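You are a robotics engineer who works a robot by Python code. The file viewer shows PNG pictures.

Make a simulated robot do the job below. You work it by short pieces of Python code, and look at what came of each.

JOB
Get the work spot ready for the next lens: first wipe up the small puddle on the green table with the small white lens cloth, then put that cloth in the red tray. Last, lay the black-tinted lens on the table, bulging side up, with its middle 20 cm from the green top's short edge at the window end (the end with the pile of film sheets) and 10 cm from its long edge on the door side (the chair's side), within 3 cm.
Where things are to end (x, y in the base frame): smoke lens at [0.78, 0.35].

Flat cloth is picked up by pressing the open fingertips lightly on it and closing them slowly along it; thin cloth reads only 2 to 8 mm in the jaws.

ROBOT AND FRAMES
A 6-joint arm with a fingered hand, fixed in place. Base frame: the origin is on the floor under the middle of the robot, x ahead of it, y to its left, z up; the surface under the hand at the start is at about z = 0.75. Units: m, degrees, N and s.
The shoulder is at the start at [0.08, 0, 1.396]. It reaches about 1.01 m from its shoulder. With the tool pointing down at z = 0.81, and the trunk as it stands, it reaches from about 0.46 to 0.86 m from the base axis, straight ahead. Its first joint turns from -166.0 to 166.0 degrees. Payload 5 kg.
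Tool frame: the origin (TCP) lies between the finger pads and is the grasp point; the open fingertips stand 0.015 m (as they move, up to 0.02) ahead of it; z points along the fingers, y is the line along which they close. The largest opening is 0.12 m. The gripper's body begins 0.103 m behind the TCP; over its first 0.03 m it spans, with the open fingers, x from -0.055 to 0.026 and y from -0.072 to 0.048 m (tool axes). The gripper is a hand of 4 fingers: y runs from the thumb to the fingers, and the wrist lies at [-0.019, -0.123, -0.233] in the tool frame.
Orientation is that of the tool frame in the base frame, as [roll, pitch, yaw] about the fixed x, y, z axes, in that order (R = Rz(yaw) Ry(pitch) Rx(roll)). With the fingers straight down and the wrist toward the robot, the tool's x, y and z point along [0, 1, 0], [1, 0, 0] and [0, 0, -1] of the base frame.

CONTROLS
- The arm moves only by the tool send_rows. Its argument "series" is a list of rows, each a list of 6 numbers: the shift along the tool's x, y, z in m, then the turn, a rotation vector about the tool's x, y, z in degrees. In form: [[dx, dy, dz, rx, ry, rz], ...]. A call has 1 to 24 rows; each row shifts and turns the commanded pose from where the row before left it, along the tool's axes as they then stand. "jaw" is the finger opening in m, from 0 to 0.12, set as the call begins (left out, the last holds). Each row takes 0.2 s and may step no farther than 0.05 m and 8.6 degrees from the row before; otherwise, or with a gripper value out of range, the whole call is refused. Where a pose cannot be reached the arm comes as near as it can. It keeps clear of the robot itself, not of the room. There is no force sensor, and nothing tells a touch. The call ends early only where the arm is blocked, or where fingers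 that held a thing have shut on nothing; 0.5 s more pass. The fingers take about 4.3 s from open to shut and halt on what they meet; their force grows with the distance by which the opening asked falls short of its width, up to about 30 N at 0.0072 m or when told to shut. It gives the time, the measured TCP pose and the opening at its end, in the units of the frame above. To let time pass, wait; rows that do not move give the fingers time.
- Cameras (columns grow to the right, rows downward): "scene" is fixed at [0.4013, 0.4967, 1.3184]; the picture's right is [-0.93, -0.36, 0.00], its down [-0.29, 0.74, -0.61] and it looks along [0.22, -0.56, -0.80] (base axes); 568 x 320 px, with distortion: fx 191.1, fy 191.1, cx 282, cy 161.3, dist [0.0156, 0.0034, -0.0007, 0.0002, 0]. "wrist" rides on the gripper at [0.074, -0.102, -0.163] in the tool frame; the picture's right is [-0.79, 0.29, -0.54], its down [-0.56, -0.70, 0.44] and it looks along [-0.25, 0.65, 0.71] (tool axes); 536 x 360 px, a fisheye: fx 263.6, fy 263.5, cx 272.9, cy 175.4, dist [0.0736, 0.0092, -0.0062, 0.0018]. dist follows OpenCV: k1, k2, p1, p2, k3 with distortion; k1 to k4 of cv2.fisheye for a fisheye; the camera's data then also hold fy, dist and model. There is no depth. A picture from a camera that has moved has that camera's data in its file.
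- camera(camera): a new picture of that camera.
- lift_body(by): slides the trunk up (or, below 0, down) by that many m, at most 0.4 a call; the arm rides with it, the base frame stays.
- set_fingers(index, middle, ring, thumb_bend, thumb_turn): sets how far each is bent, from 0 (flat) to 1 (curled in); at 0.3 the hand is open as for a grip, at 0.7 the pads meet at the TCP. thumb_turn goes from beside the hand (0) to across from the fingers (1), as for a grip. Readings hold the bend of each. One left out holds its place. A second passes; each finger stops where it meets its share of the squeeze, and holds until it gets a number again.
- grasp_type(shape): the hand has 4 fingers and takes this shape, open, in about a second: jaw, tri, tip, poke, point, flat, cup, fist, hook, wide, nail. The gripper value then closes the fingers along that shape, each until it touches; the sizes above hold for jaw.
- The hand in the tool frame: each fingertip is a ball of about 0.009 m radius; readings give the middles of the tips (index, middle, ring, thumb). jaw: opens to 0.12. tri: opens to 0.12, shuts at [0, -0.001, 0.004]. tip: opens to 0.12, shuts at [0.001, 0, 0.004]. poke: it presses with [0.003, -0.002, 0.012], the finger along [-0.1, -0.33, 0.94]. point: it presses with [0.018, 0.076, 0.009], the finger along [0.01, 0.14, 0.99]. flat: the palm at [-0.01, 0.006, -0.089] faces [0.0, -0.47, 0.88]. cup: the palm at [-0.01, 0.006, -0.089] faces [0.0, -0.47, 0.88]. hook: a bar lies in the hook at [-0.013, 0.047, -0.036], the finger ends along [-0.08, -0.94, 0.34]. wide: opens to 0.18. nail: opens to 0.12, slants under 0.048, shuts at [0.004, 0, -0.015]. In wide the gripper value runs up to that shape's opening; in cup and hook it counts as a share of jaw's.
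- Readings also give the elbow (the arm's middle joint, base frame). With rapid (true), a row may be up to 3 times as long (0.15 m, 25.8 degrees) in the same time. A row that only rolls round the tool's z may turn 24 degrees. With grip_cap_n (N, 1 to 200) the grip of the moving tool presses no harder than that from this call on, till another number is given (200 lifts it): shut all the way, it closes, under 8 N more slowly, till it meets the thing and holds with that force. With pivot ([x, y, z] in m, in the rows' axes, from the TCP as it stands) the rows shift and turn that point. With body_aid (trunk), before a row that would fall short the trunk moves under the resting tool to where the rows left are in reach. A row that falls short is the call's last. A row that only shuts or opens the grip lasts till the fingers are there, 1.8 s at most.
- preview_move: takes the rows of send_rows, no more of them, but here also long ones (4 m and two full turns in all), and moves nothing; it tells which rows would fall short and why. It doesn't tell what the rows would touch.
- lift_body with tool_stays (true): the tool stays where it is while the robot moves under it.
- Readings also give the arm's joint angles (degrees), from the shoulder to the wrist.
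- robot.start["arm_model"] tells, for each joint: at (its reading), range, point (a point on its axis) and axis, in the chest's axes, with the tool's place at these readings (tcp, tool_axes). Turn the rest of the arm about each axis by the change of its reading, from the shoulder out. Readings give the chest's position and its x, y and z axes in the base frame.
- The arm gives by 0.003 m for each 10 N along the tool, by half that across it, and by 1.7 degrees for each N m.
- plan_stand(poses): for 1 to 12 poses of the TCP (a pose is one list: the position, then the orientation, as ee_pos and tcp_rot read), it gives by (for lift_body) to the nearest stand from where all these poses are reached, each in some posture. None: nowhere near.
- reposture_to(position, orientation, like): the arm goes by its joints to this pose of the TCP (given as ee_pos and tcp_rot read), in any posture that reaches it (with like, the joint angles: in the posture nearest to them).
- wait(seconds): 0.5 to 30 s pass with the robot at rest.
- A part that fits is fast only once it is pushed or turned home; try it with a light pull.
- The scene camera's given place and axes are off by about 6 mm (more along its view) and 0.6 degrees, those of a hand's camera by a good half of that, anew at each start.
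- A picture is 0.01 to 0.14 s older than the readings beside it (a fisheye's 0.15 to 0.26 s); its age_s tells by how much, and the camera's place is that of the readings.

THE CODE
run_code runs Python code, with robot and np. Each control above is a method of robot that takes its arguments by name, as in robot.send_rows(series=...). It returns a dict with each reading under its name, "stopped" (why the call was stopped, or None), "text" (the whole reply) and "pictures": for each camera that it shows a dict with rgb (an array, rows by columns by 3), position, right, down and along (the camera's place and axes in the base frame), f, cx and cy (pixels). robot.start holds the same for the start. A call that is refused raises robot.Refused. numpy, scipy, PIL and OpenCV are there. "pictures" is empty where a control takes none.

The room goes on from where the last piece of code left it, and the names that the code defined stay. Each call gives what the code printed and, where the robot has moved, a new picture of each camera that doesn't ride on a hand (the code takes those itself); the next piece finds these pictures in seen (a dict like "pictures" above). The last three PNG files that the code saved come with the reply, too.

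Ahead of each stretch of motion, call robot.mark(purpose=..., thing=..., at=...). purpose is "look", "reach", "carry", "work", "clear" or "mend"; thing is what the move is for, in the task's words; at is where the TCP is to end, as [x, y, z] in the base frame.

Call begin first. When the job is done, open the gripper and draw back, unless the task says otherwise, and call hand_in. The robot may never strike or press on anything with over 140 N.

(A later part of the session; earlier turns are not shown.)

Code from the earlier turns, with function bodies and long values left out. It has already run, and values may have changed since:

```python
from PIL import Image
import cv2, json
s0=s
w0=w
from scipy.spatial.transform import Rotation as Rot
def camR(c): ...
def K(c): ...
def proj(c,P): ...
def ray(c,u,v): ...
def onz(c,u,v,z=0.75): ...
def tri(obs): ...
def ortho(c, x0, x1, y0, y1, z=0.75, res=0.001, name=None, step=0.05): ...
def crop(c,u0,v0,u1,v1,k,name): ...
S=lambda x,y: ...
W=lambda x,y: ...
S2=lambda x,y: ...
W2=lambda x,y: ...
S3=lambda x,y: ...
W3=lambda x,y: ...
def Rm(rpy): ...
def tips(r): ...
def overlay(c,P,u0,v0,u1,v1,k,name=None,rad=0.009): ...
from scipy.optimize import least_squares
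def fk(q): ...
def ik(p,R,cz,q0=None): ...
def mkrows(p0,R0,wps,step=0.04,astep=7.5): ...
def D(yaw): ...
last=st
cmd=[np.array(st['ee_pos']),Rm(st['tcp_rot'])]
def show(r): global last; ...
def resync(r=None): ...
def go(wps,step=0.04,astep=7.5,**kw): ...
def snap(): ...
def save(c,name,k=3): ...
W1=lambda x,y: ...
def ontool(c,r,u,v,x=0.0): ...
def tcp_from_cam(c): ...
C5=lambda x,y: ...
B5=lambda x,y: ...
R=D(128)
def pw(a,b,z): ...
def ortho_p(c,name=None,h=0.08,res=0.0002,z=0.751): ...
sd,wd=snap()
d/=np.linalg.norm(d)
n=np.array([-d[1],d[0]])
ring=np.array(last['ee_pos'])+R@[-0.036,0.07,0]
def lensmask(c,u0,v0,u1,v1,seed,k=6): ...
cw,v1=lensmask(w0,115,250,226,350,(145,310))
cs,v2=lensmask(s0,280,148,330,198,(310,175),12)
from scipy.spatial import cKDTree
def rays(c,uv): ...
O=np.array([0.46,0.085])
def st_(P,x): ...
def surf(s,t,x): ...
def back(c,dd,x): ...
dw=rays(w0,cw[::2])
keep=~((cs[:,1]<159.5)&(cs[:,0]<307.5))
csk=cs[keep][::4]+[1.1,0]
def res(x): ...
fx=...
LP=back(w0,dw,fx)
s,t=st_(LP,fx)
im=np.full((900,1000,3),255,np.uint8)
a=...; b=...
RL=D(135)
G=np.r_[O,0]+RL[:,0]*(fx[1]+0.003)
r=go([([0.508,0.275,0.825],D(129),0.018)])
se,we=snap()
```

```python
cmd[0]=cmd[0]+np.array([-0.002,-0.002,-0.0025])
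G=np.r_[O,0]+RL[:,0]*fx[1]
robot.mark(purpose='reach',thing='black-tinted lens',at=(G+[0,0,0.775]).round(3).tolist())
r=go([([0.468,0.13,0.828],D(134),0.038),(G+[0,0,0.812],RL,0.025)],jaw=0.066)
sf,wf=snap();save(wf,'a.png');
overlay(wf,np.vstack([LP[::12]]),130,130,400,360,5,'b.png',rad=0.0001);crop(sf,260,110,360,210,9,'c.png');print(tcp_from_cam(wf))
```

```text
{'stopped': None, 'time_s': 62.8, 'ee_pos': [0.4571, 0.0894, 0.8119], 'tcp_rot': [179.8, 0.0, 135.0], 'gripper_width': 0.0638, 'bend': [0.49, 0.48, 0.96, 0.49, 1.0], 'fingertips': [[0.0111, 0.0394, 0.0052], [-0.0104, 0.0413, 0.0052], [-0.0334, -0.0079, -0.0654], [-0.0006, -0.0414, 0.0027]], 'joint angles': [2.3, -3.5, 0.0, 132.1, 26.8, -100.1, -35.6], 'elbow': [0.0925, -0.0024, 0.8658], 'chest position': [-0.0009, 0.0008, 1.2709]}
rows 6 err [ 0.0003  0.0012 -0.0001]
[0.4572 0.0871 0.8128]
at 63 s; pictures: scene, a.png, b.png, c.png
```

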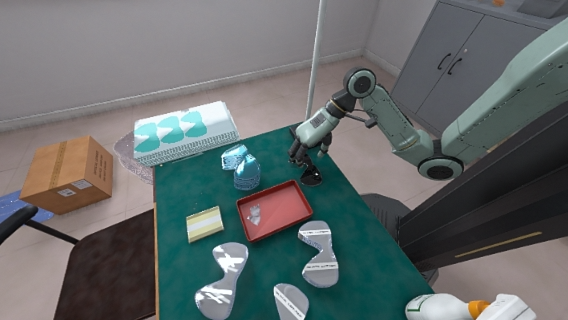

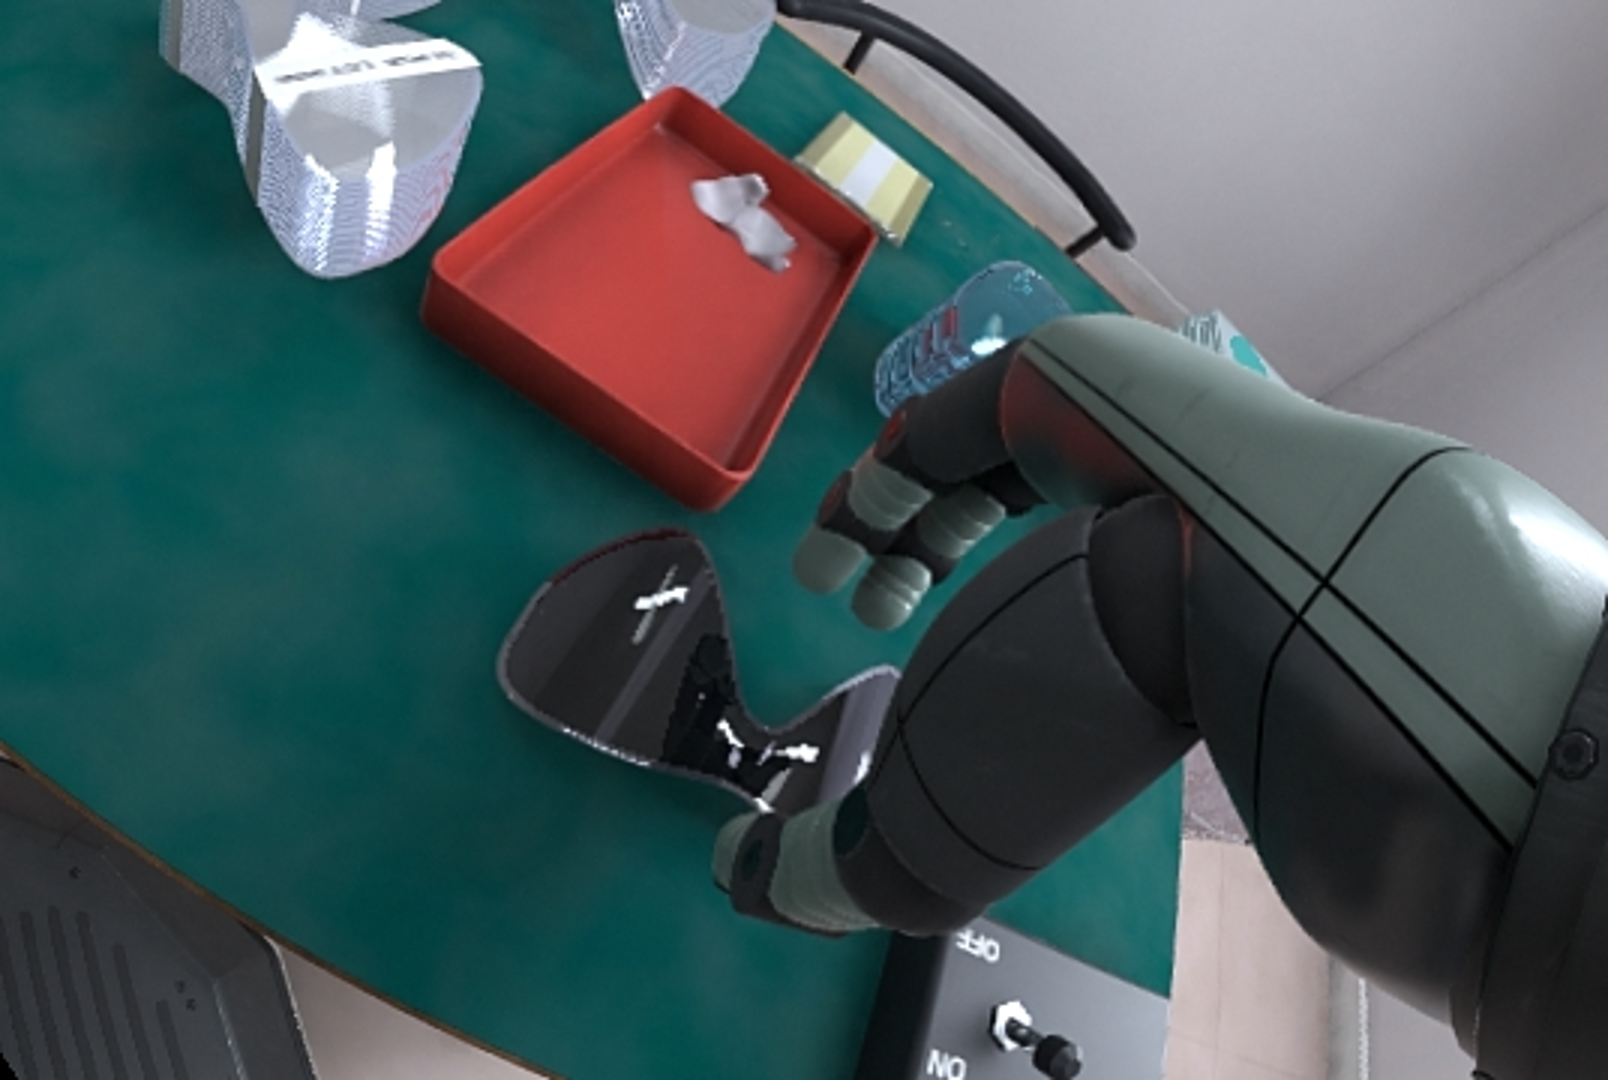

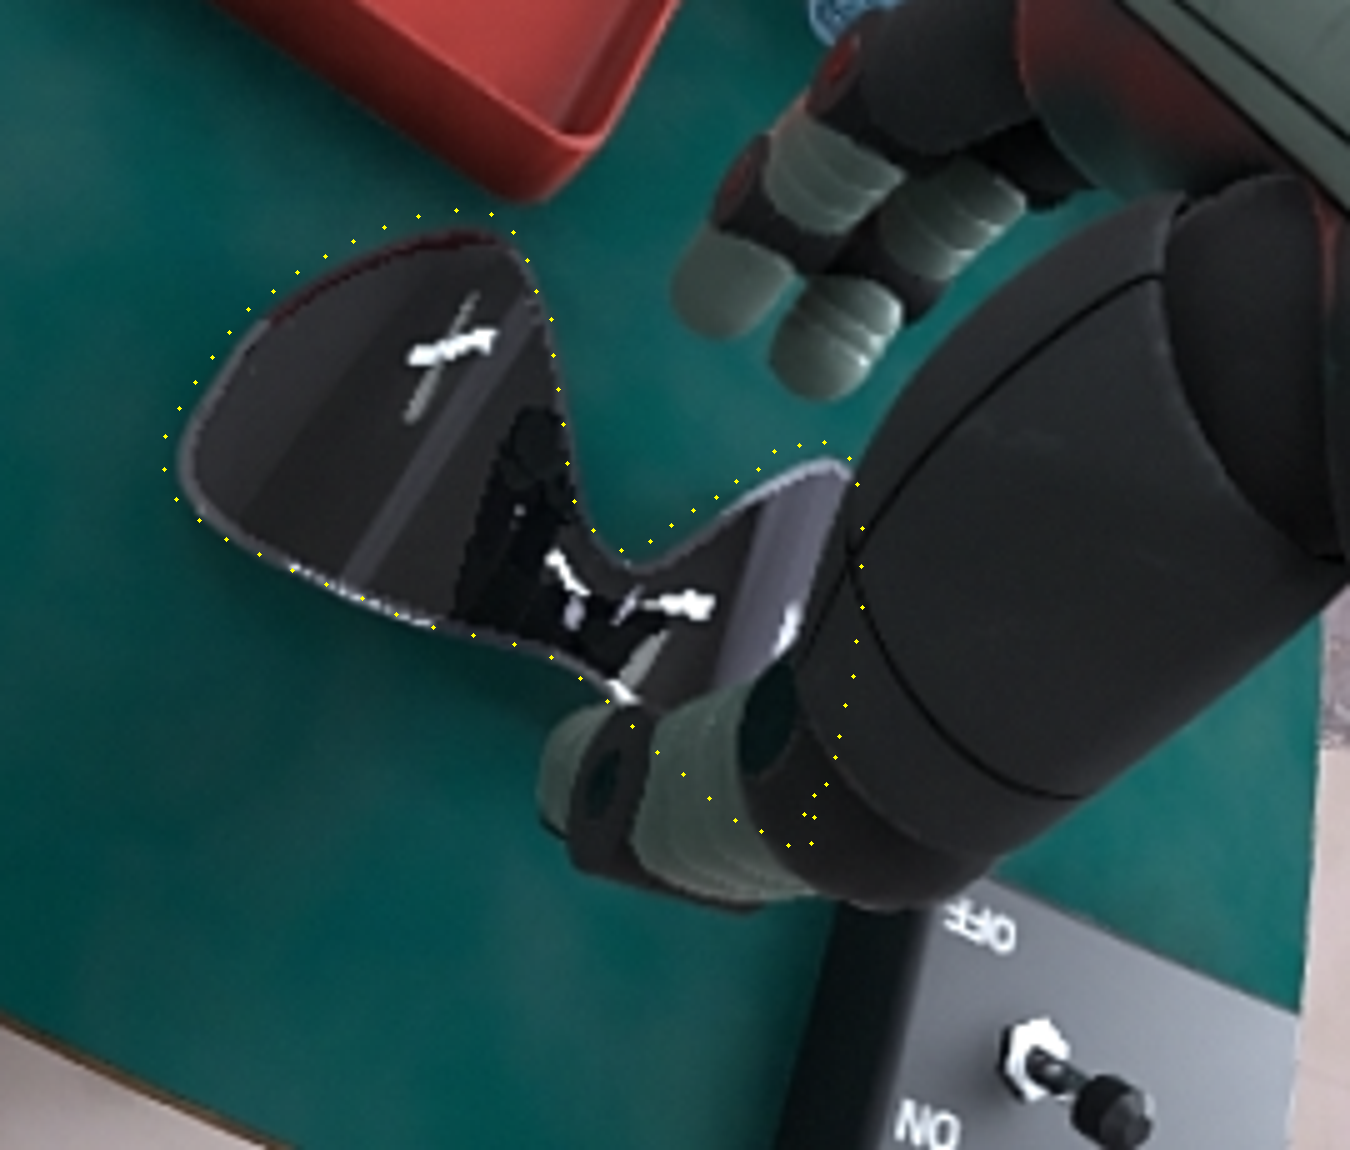

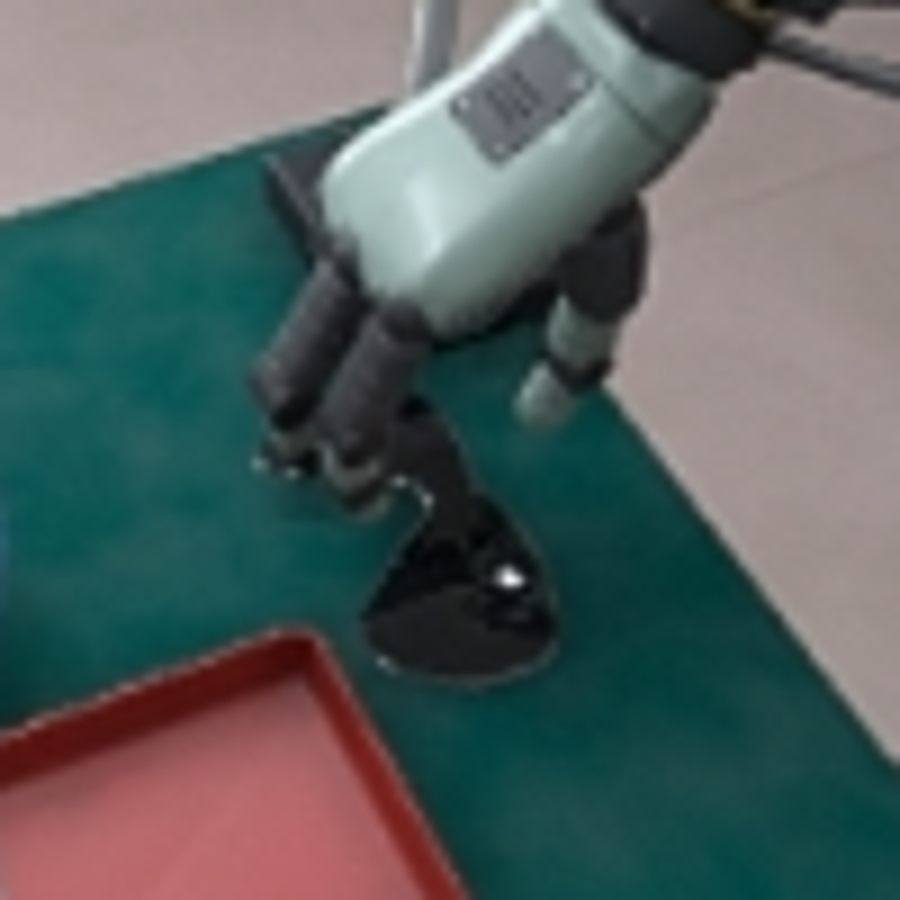

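```python
pf=np.array([(640,700),(590,670),(540,648),(480,635),(420,624),(350,598),(290,570),(230,537),(190,500),(178,460),(195,410),(230,355),(270,318),(330,275),(400,245),(460,230),(505,238),(530,275),(548,330),(560,400),(570,470),(585,525),(605,558),(635,568),(670,555),(720,515),(770,480),(820,460),(845,466)])/5-.5+[130,130]
# shrink the first contours by 0.7 px
def shrink(c,d):
    tg=np.roll(c,-15,0)-np.roll(c,15,0);n=np.c_[-tg[:,1],tg[:,0]];n/=np.linalg.norm(n,axis=1)[:,None]+1e-9
    a=c+n*d;b=c-n*d
    return a if cv2.contourArea(a.astype(np.float32))<cv2.contourArea(b.astype(np.float32)) else b
dw=rays(w0,shrink(cw,0.7)[::2]);csk=shrink(cs,0.3)[keep][::8]+[1.1,0]
def res2(x):
    P=back(w0,dw,x);s,t=st_(P,x)
    e1=cKDTree(np.c_[s,t]).query(np.c_[-s,t][::6])[0]*1000
    e2=cKDTree(proj(s0,P)).query(csk+x[7:9])[0]*2
    e3=cKDTree(proj(wf,P+np.r_[x[9:11],0])).query(pf)[0]*3
    return np.r_[e1,e2,e3,(P[:,2].min()-0.751)*2e3,x[7:9]*3,x[9:11]*1e3]
f=least_squares(res2,np.r_[fx,0,0],x_scale=[1,.001,.001,.02,1,1,.2,.3,.3,.001,.001],loss='soft_l1',f_scale=3);print(f.cost,f.x)
fx2=f.x;LP2=back(w0,dw,fx2)+np.r_[fx2[9:11],0]
overlay(wf,LP2[::12],130,130,400,360,4,'b.png',rad=0.0001)
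T=(LP2-tcp_from_cam(wf))@RL
for sx in (-0.045,-0.019,0,0.019,0.045):
    m=np.abs(T[:,0]-sx)<0.001
    for mm in (m&(T[:,1]<-0.01),m&(T[:,1]>-0.01)): print(sx,T[mm].mean(0),LP2[mm,2].mean().round(4))
print(LP2[:,2].min(),T.min(0),T.max(0))
crop(wf,280,40,370,110,12,'a.png')
```

```text
159.4341608644156 [134.8476   0.0045   0.7749  -0.0919  14.7445  -8.5924  -0.5618   1.2093
  -0.6163   0.001   -0.0023]
-0.045 [-0.045  -0.0273  0.0443] 0.7684
-0.045 [-0.0452  0.0523  0.0427] 0.7701
-0.019 [-0.0189 -0.0238  0.0356] 0.7772
-0.019 [-0.0189  0.0212  0.04  ] 0.7728
0 [-0.0001 -0.0203  0.0344] 0.7784
0 [-0.0002  0.003   0.0381] 0.7747
0.019 [ 0.0189 -0.0246  0.036 ] 0.7767
0.019 [0.0192 0.0264 0.0403] 0.7725
0.045 [ 0.045  -0.0268  0.0456] 0.7671
0.045 [0.0449 0.0525 0.044 ] 0.7688
0.7509147949724545 [-0.0756 -0.0276  0.0343] [0.073  0.053  0.0619]
at 63 s; pictures: b.png, a.png
```

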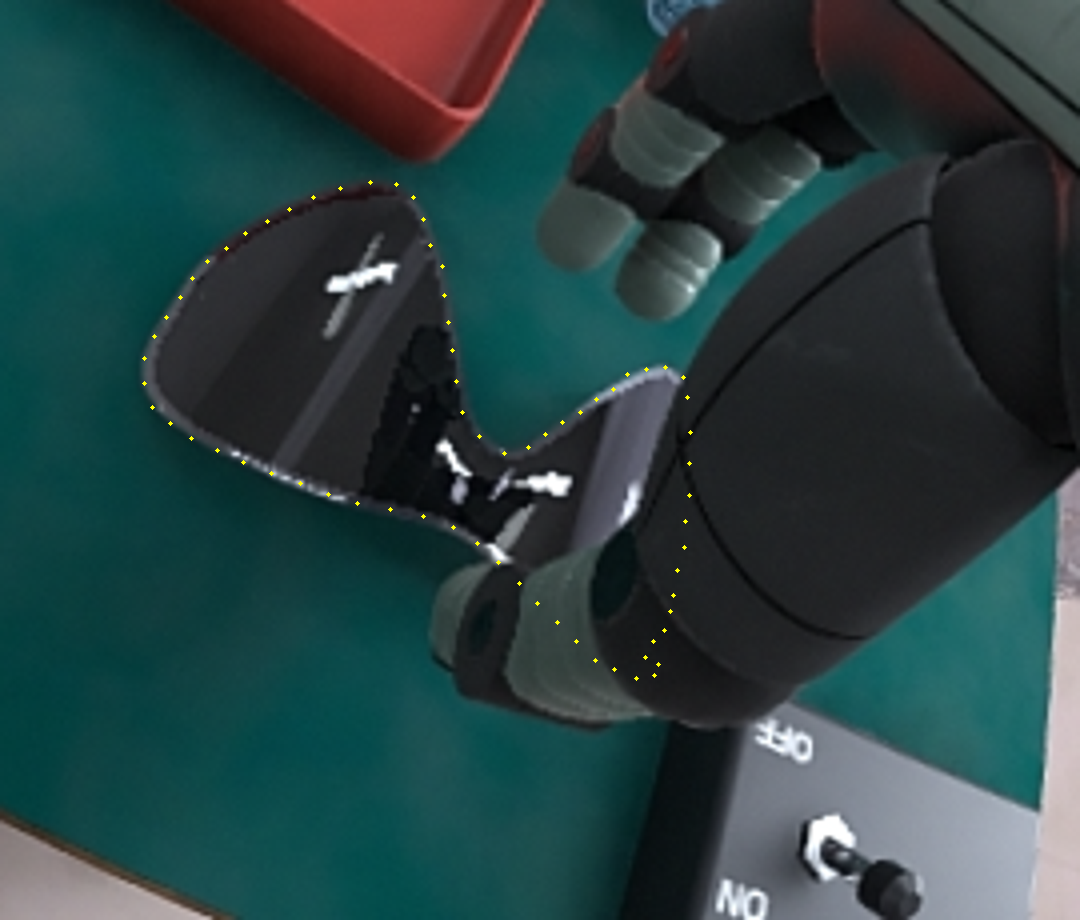

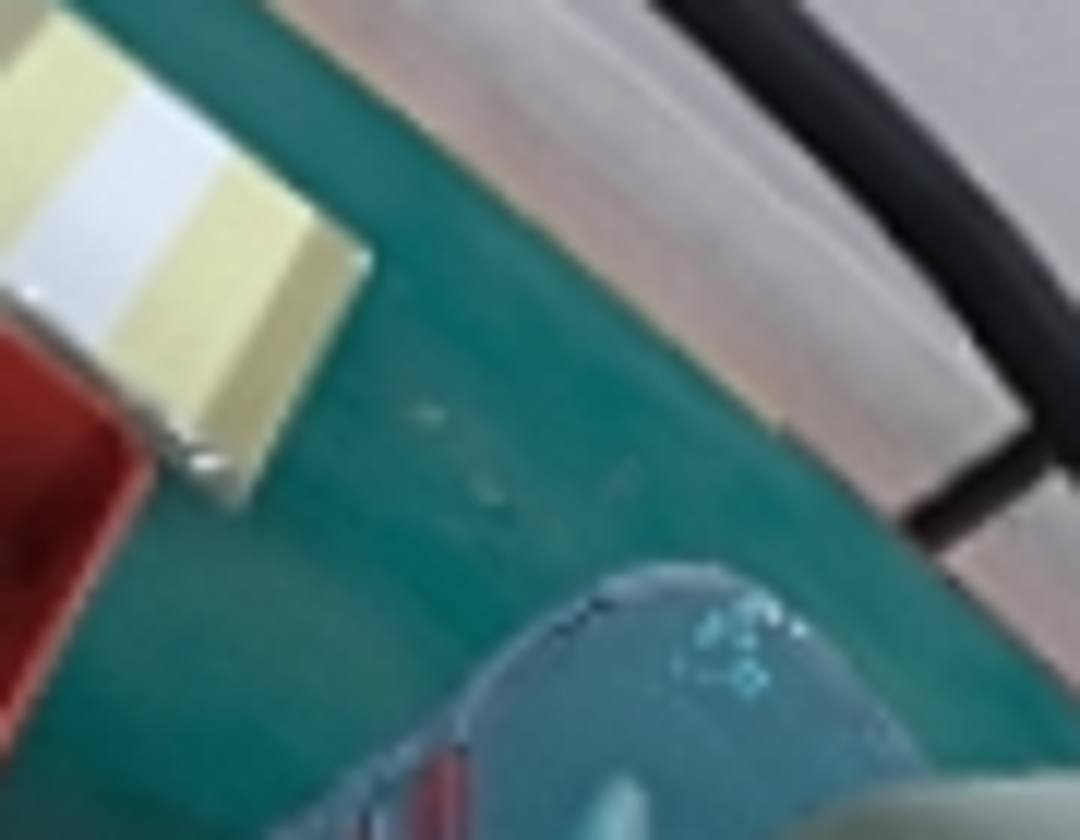

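```python
G2=G-0.0013*RL[:,0]+0.001*RL[:,1]
robot.mark(purpose='reach',thing='black-tinted lens',at=(G2+[0,0,0.7745]).round(3).tolist())
r=go([(G2+[0,0,0.7745],RL,0.011)])
sg0,wg0=snap()
r=robot.send_rows(series=[[0]*6]*2,jaw=0.0,grip_cap_n=6);show(r)
sg,wg=snap();crop(wg0,130,130,400,360,4,'a.png');crop(wg,130,130,400,360,4,'b.png');crop(sg,260,110,360,210,9,'c.png');print(tcp_from_cam(wg))
```

```text
{'stopped': None, 'time_s': 64.0, 'ee_pos': [0.4591, 0.0902, 0.7733], 'tcp_rot': [180.0, 0.0, 134.9], 'gripper_width': 0.0652, 'bend': [0.48, 0.48, 0.95, 0.49, 1.0], 'fingertips': [[0.012, 0.0426, 0.0052], [-0.0102, 0.0415, 0.0039], [-0.0331, -0.0082, -0.0654], [0.0, -0.0431, 0.0033]], 'joint angles': [2.2, -6.1, 0.0, 127.3, 26.2, -93.7, -38.9], 'elbow': [0.0748, 0.0011, 0.8646], 'chest position': [-0.001, 0.0008, 1.2709]}
rows 4 err [ 0.0007  0.0022 -0.0012]
{'stopped': None, 'time_s': 67.5, 'ee_pos': [0.4593, 0.0902, 0.7736], 'tcp_rot': [180.0, 0.1, 134.9], 'gripper_width': 0.0198, 'bend': [0.62, 0.71, 0.99, 0.6, 1.0], 'fingertips': [[0.0108, 0.022, 0.0047], [-0.0107, 0.0054, 0.0041], [-0.0327, -0.0081, -0.0737], [-0.0001, -0.0253, 0.002]], 'joint angles': [2.2, -6.1, 0.0, 127.4, 26.2, -93.6, -38.9], 'elbow': [0.0748, 0.0011, 0.8646], 'chest position': [-0.001, 0.0009, 1.2709]}
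[0.4594 0.087  0.7717]
at 68 s; pictures: scene, a.png, b.png, c.png
```

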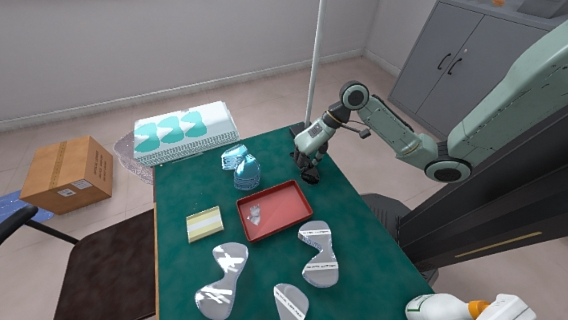

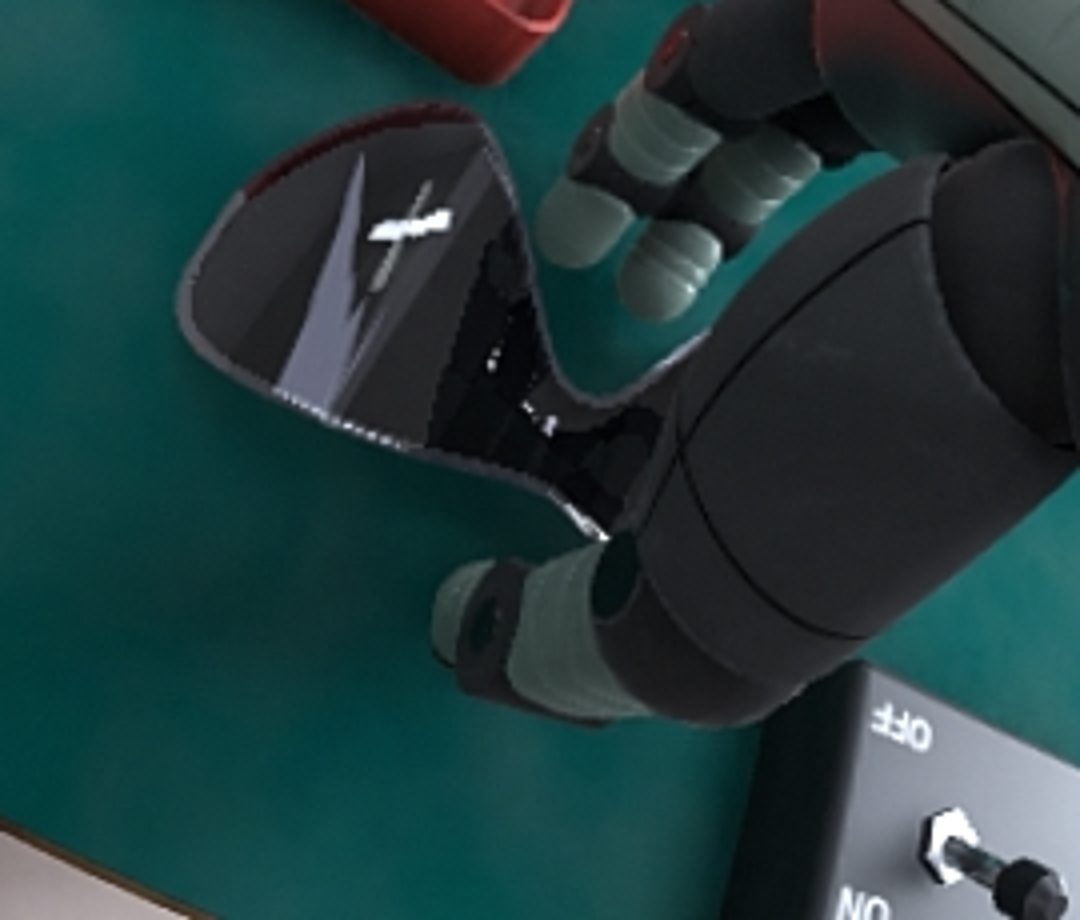

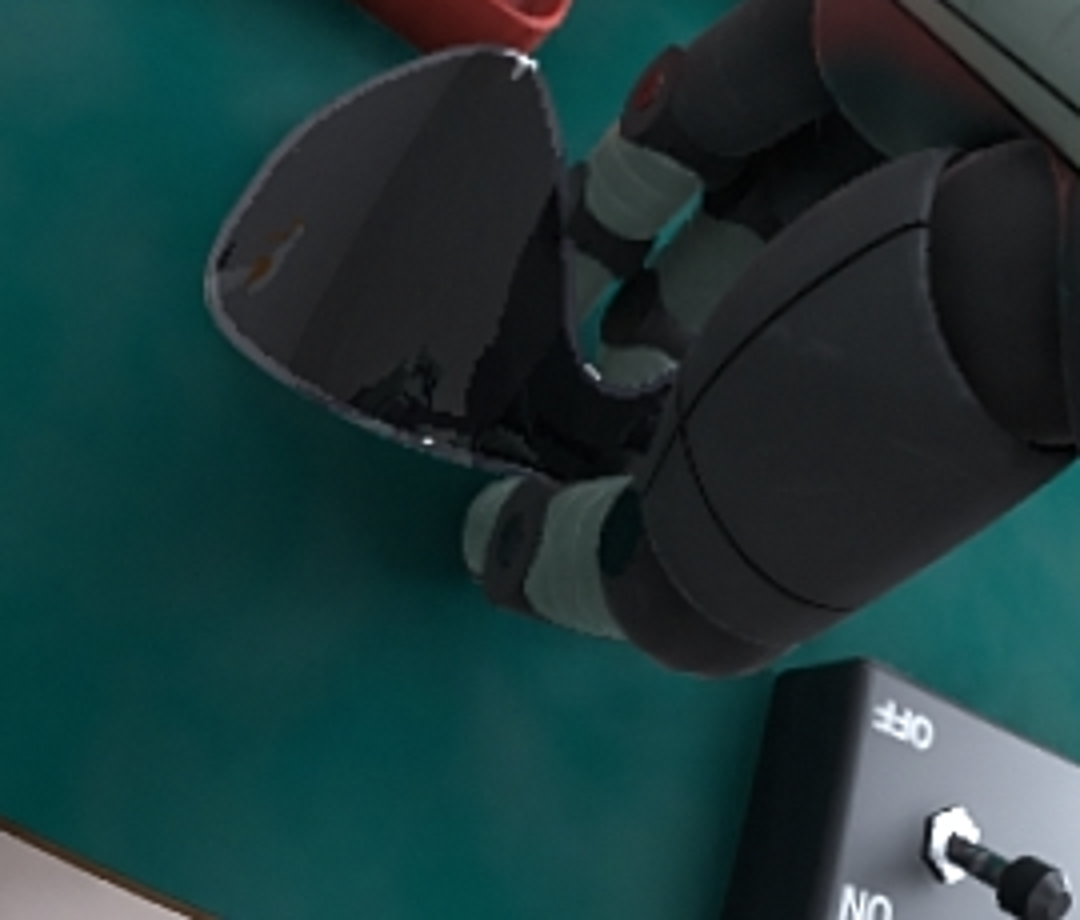

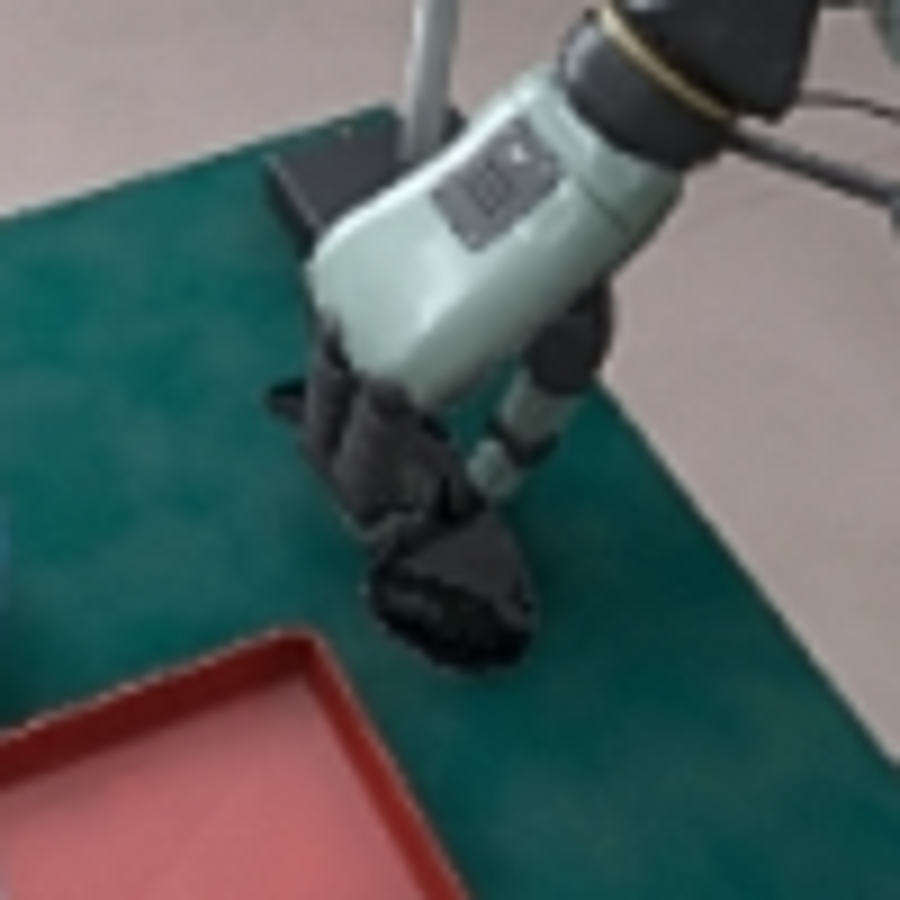

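```python
Lm=(LP2-(np.r_[O,0]+RL[:,0]*fx2[1]+np.r_[fx2[9:11],0.775]))@RL   # lens frame, axes like the tool's
def fitlens(c,pp,Rt,x0=None,extra=None):
    o=tcp_from_cam(c)
    def P(x): return o+(Lm@Rot.from_rotvec(x[3:]).as_matrix().T+x[:3])@Rt.T
    def rs(x):
        e=cKDTree(proj(c,P(x))).query(pp)[0]
        if extra: e=np.r_[e,cKDTree(proj(extra[0],P(x))).query(extra[1]+[2.3,-0.6])[0]]
        return e
    best=min((least_squares(rs,np.array([0,0,0,a,0,0.]) if x0 is None else x0,x_scale=[.001]*3+[.02]*3,diff_step=None) for a in (0,-.2,-.4,-.6)),key=lambda f:f.cost)
    return best.x,best.cost,P(best.x)
p0=np.array([(605,538),(550,492),(490,470),(400,450),(300,412),(230,377),(185,335),(177,305),(195,255),(240,193),(300,147),(370,112),(430,101),(475,113),(505,160),(525,230),(543,310),(560,370),(595,398),(640,382),(700,338)])/4-.5+130
p1=np.array([(545,480),(490,472),(420,452),(340,418),(270,378),(220,330),(204,285),(218,240),(260,180),(320,117),(400,68),(470,45),(520,52),(545,85),(562,160),(570,250),(578,330),(592,372),(625,388),(670,368)])/4-.5+130
ps=np.array([(368,580),(385,620),(430,655),(480,668),(520,655),(533,620),(525,570),(500,520),(270,398),(300,382)])/9-.5+[260,110]
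for c,pp,ex,nm in ((wg0,p0,None,'a.png'),(wg,p1,(sg,ps),'b.png')):
    x,cst,P=fitlens(c,pp,RL,extra=ex);print(x[:3],np.degrees(x[3:]),cst,'lowest',P[:,2].min())
    T=(P-tcp_from_cam(c))@RL
    for sx in (-0.018,-0.011,0,0.011,0.018):
        m=np.abs(T[:,0]-sx)<0.001
        print('  ',sx,T[m&(Lm[:,1]<-0.01)].mean(0),T[m&(Lm[:,1]>-0.01)].mean(0))
    overlay(c,P[::12],130,130,400,360,4,nm,rad=0.0001)
overlay(sg,P[::12],260,110,360,210,9,'c.png',rad=0.0001);
```

```text
[-0.0002 -0.0018 -0.0021] [ 0.7381  1.9807 -0.6413] 3.299852818326824 lowest 0.7470291605336816
   -0.018 [-0.0181 -0.0249 -0.004 ] [-0.0181  0.0212  0.0011]
   -0.011 [-0.0109 -0.023  -0.0051] [-0.0111  0.0087 -0.0001]
   0 [-0.0001 -0.0215 -0.0058] [-0.      0.0014 -0.0018]
   0.011 [ 0.011  -0.0235 -0.0057] [ 0.0112  0.0099 -0.0009]
   0.018 [ 0.0181 -0.0255 -0.005 ] [ 0.018   0.0217 -0.0003]
[-0.0008 -0.0005 -0.0085] [-19.7549  -2.119   -1.7522] 6.352903372112943 lowest 0.7524832868000211
   -0.018 [-0.0179 -0.0227 -0.0036] [-0.018   0.0219 -0.0147]
   -0.011 [-0.011  -0.0214 -0.0047] [-0.0111  0.0093 -0.0109]
   0 [-0.     -0.0203 -0.005 ] [ 0.      0.0027 -0.0093]
   0.011 [ 0.011  -0.0224 -0.0033] [ 0.0112  0.0113 -0.0107]
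   0.018 [ 0.0182 -0.0241 -0.0013] [ 0.018   0.0223 -0.0138]
at 68 s; pictures: a.png, b.png, c.png
```

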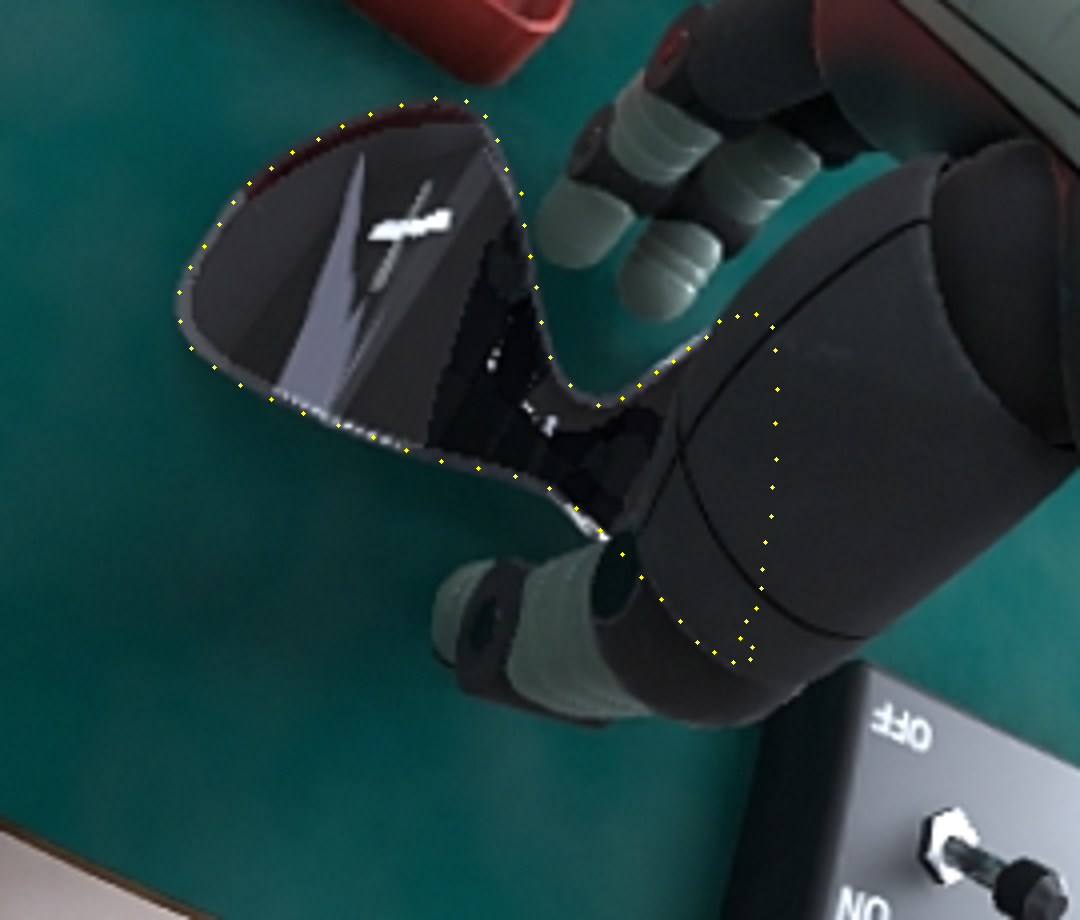

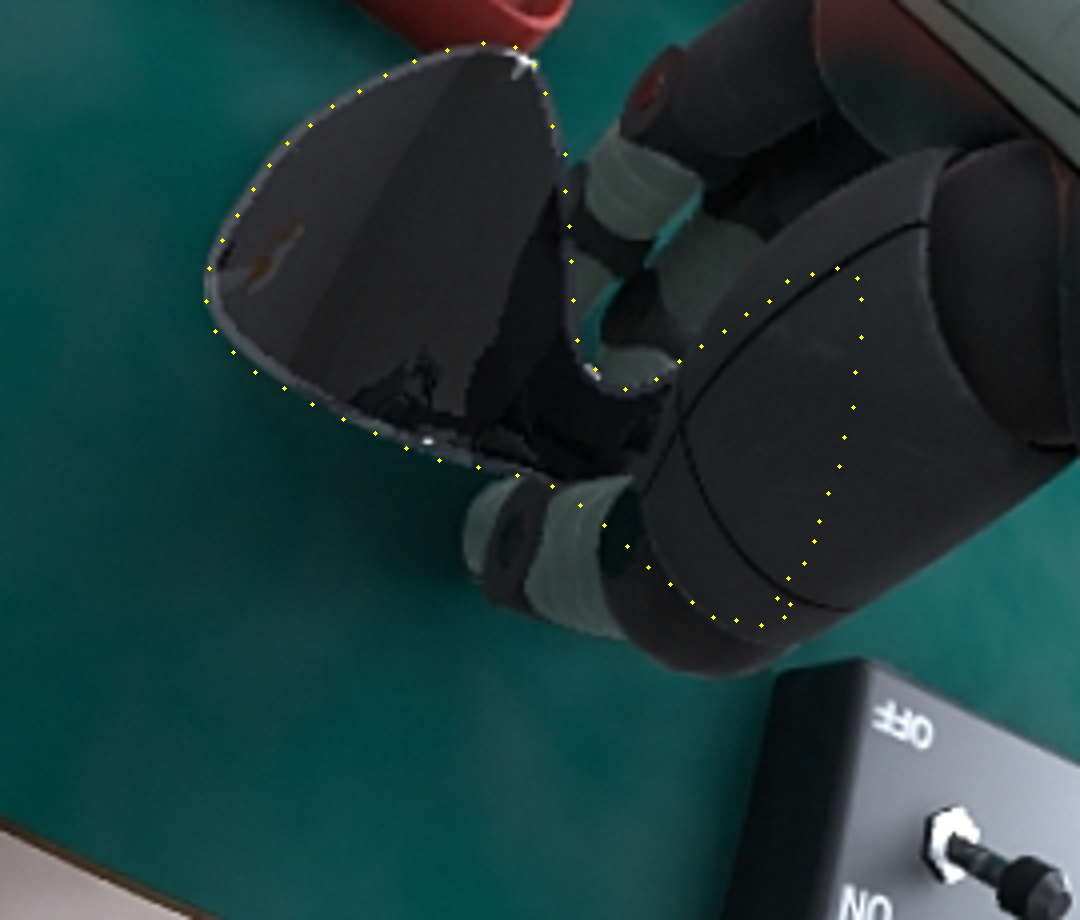

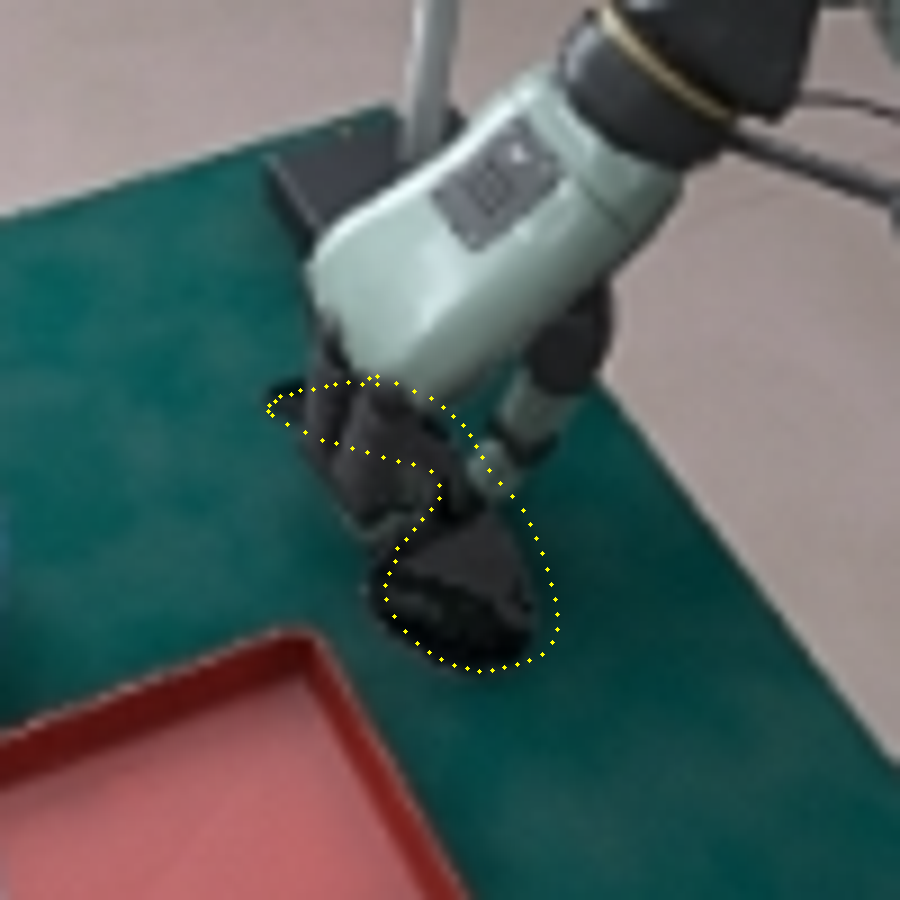

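```python
robot.mark(purpose='carry',thing='black-tinted lens',at=[0.776,0.351,0.777])
r=go([(G2+[0,0,0.7905],RL,0.008),(G2+[0,0.004,0.818],RL,0.014)])
sh,wh=snap();crop(wh,130,130,400,360,4,'a.png');crop(sh,260,110,360,210,9,'c.png')
```

```text
{'stopped': None, 'time_s': 68.8, 'ee_pos': [0.459, 0.0935, 0.817], 'tcp_rot': [180.0, 0.1, 134.9], 'gripper_width': 0.0073, 'bend': [0.68, 0.72, 1.0, 0.65, 1.0], 'fingertips': [[0.0109, 0.013, 0.0042], [-0.0118, -0.0012, 0.0035], [-0.0327, -0.0051, -0.0779], [-0.0003, -0.0149, 0.002]], 'joint angles': [1.2, -2.9, 0.0, 132.5, 26.2, -100.8, -34.5], 'elbow': [0.1009, 0.0009, 0.8641], 'chest position': [-0.001, 0.0009, 1.2709]}
rows 4 err [ 0.0006  0.0015 -0.001 ]
at 69 s; pictures: scene, a.png, c.png
```

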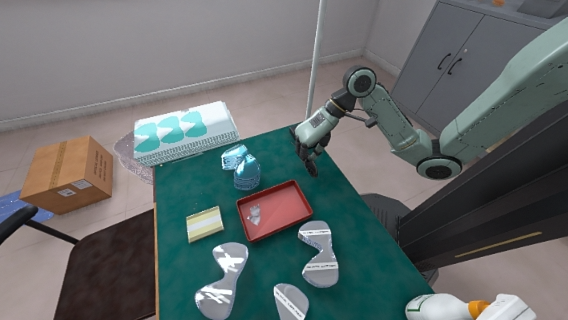

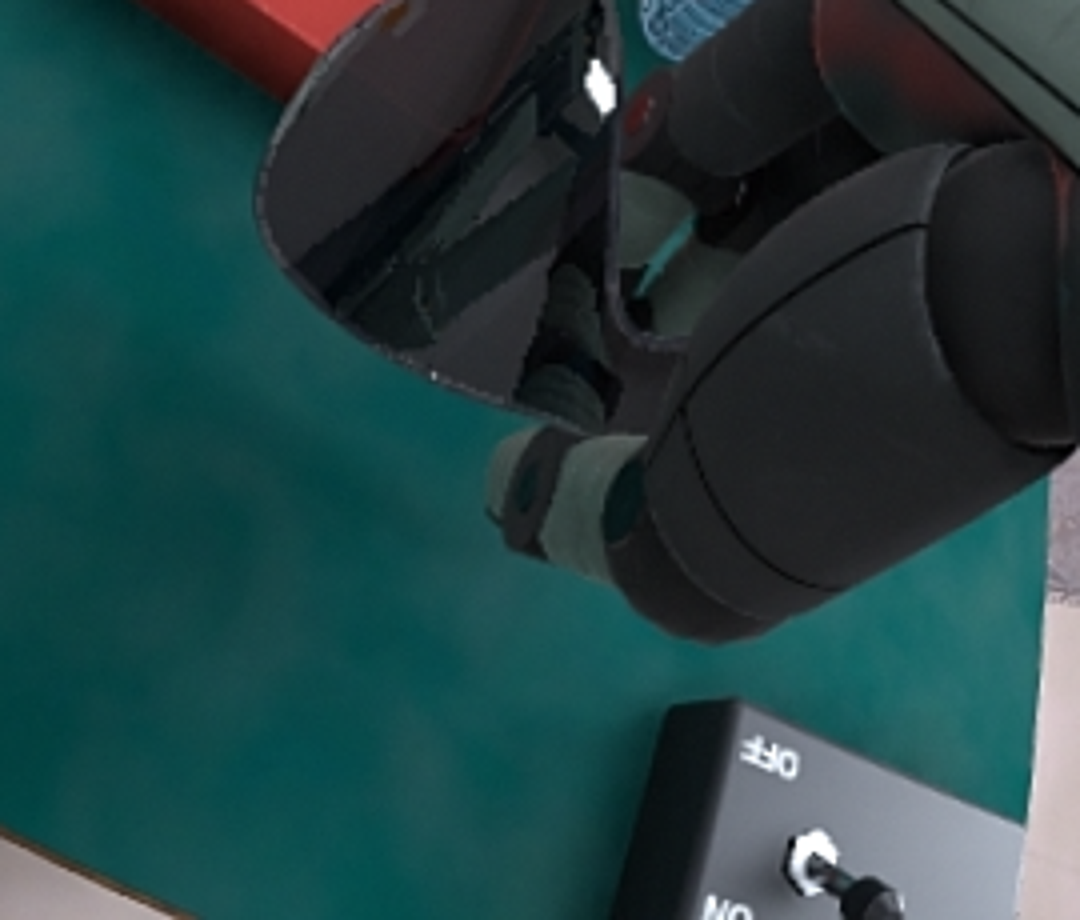

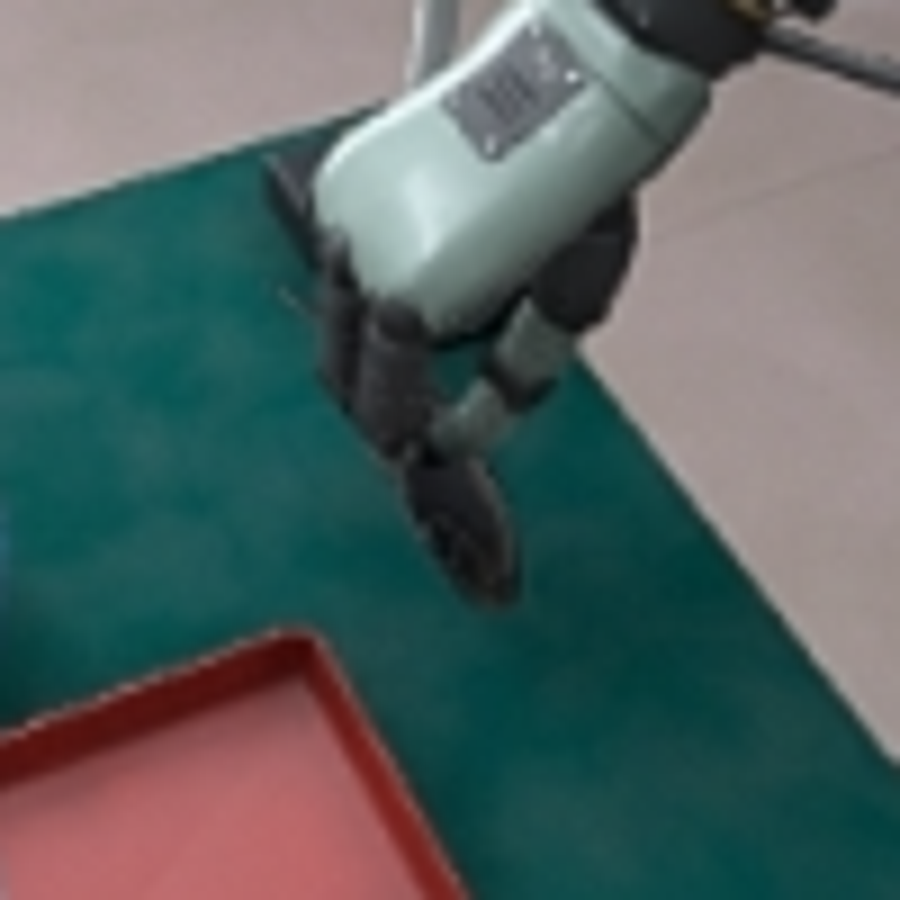

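```python
rr=robot.camera(camera='wrist');print(rr['text'])
si,wi=snap();crop(wi,130,90,400,320,4,'a.png');crop(si,260,110,360,210,9,'c.png')
```

```text
taken
at 69 s; pictures: a.png, c.png
```

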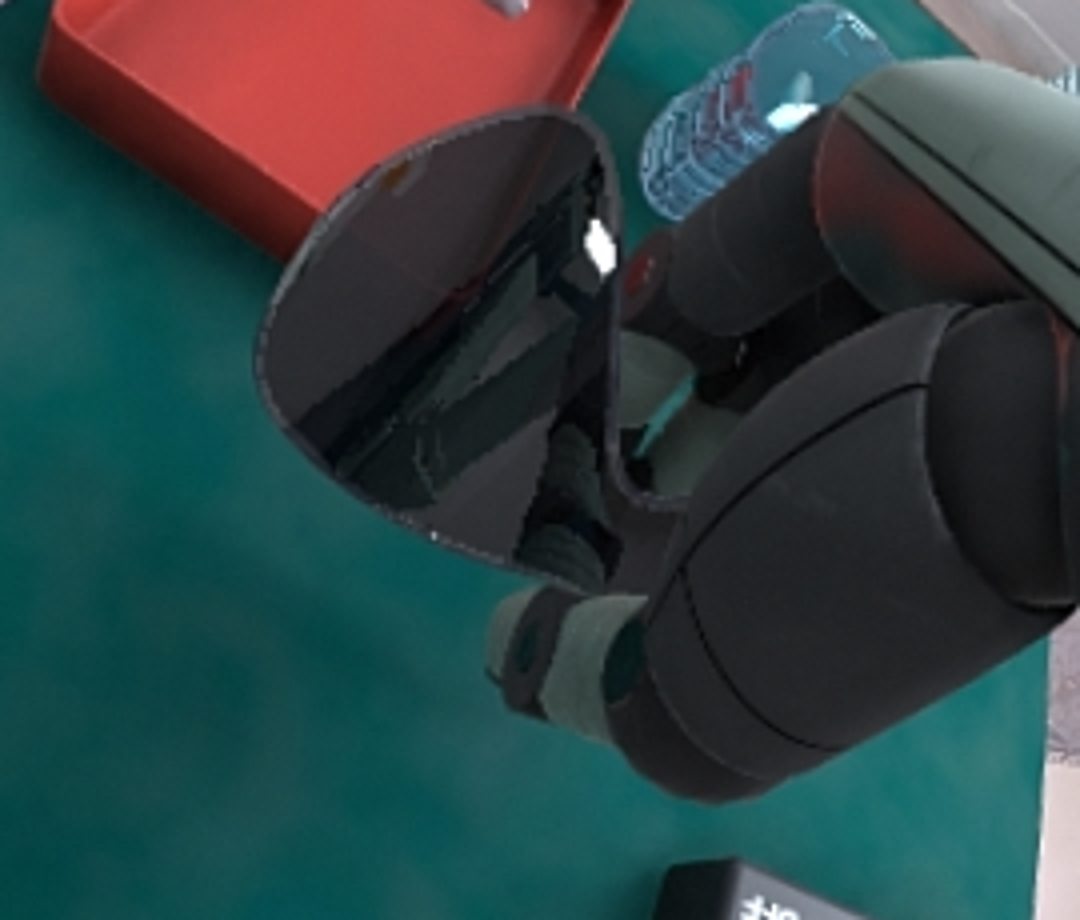

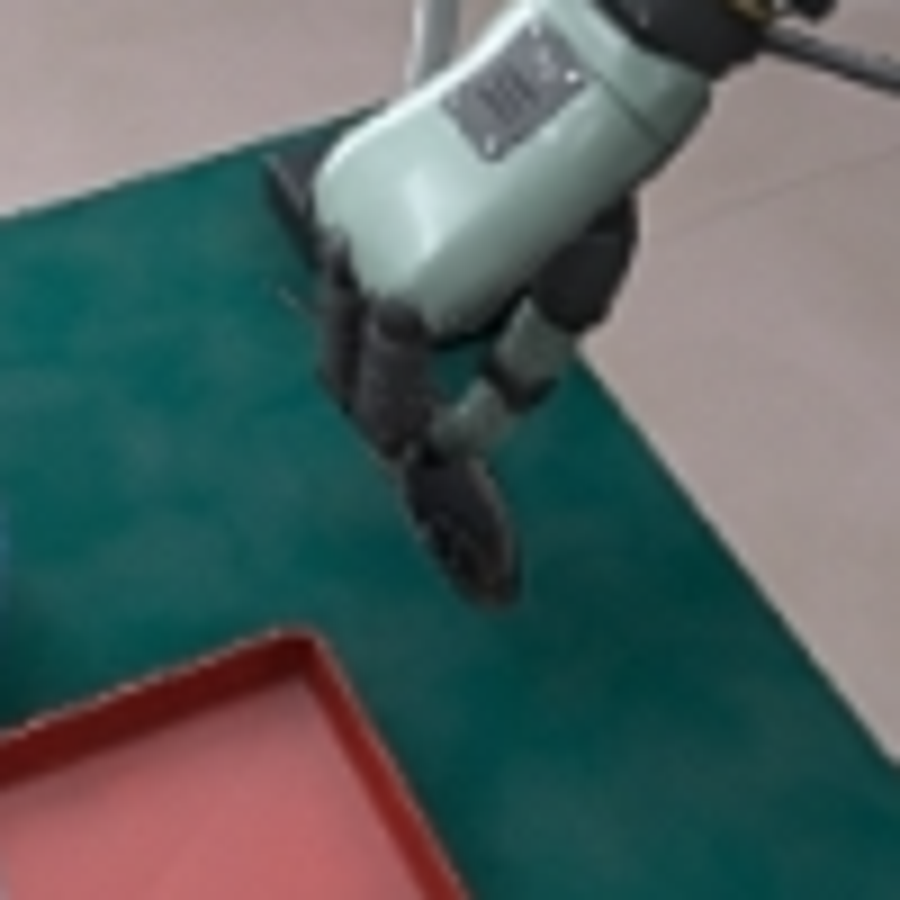

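```python
r=robot.wait(seconds=1.0);show(r)
sj,wj=snap()
p2=np.array([(575,588),(510,568),(430,538),(350,495),(290,440),(254,375),(262,315),(300,240),(360,178),(430,135),(500,108),(560,104),(595,125),(617,190),(620,300),(618,420),(622,470),(645,495),(685,497)])/4-.5+[130,90]
x,cst,P=fitlens(wi,p2,RL);print(x[:3],np.degrees(x[3:]),cst,'lowest',P[:,2].min()-tcp_from_cam(wi)[2]);xh=x
T=(P-tcp_from_cam(wi))@RL
for sx in (-0.018,-0.011,0,0.011,0.018):
    m=np.abs(T[:,0]-sx)<0.001
    print('  ',sx,T[m&(Lm[:,1]<-0.01)].mean(0),T[m&(Lm[:,1]>-0.01)].mean(0))
overlay(wj,P[::12]-tcp_from_cam(wi)+tcp_from_cam(wj),130,90,400,320,4,'a.png',rad=0.0001);overlay(sj,P[::12],260,110,360,210,9,'c.png',rad=0.0001);
```

```text
{'stopped': None, 'time_s': 69.8, 'ee_pos': [0.4593, 0.0934, 0.8168], 'tcp_rot': [180.0, 0.1, 134.9], 'gripper_width': 0.0037, 'bend': [0.68, 0.72, 1.0, 0.66, 1.0], 'fingertips': [[0.0112, 0.0123, 0.0047], [-0.0114, -0.0003, 0.0041], [-0.0327, -0.0051, -0.0779], [-0.0003, -0.0136, 0.0028]], 'joint angles': [1.3, -2.8, 0.0, 132.5, 26.2, -100.8, -34.5], 'elbow': [0.1009, 0.0009, 0.8641], 'chest position': [-0.001, 0.0009, 1.2709]}
[ 0.0009  0.0063 -0.0183] [-53.6906   1.4466  -5.4907] 5.168546447437212 lowest -0.011830708980243965
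   -0.018 [-0.0181 -0.0075 -0.0013] [-0.0178  0.0261 -0.0389]
   -0.011 [-0.0111 -0.0078 -0.0031] [-0.011   0.0172 -0.0289]
   0 [ 0.0001 -0.0082 -0.0044] [-0.0002  0.0085 -0.0206]
   0.011 [ 0.0111 -0.0099 -0.0023] [ 0.0109  0.0115 -0.0244]
   0.018 [ 0.018  -0.0109 -0.0001] [ 0.018   0.018  -0.0326]
at 70 s; pictures: scene, a.png, c.png
```

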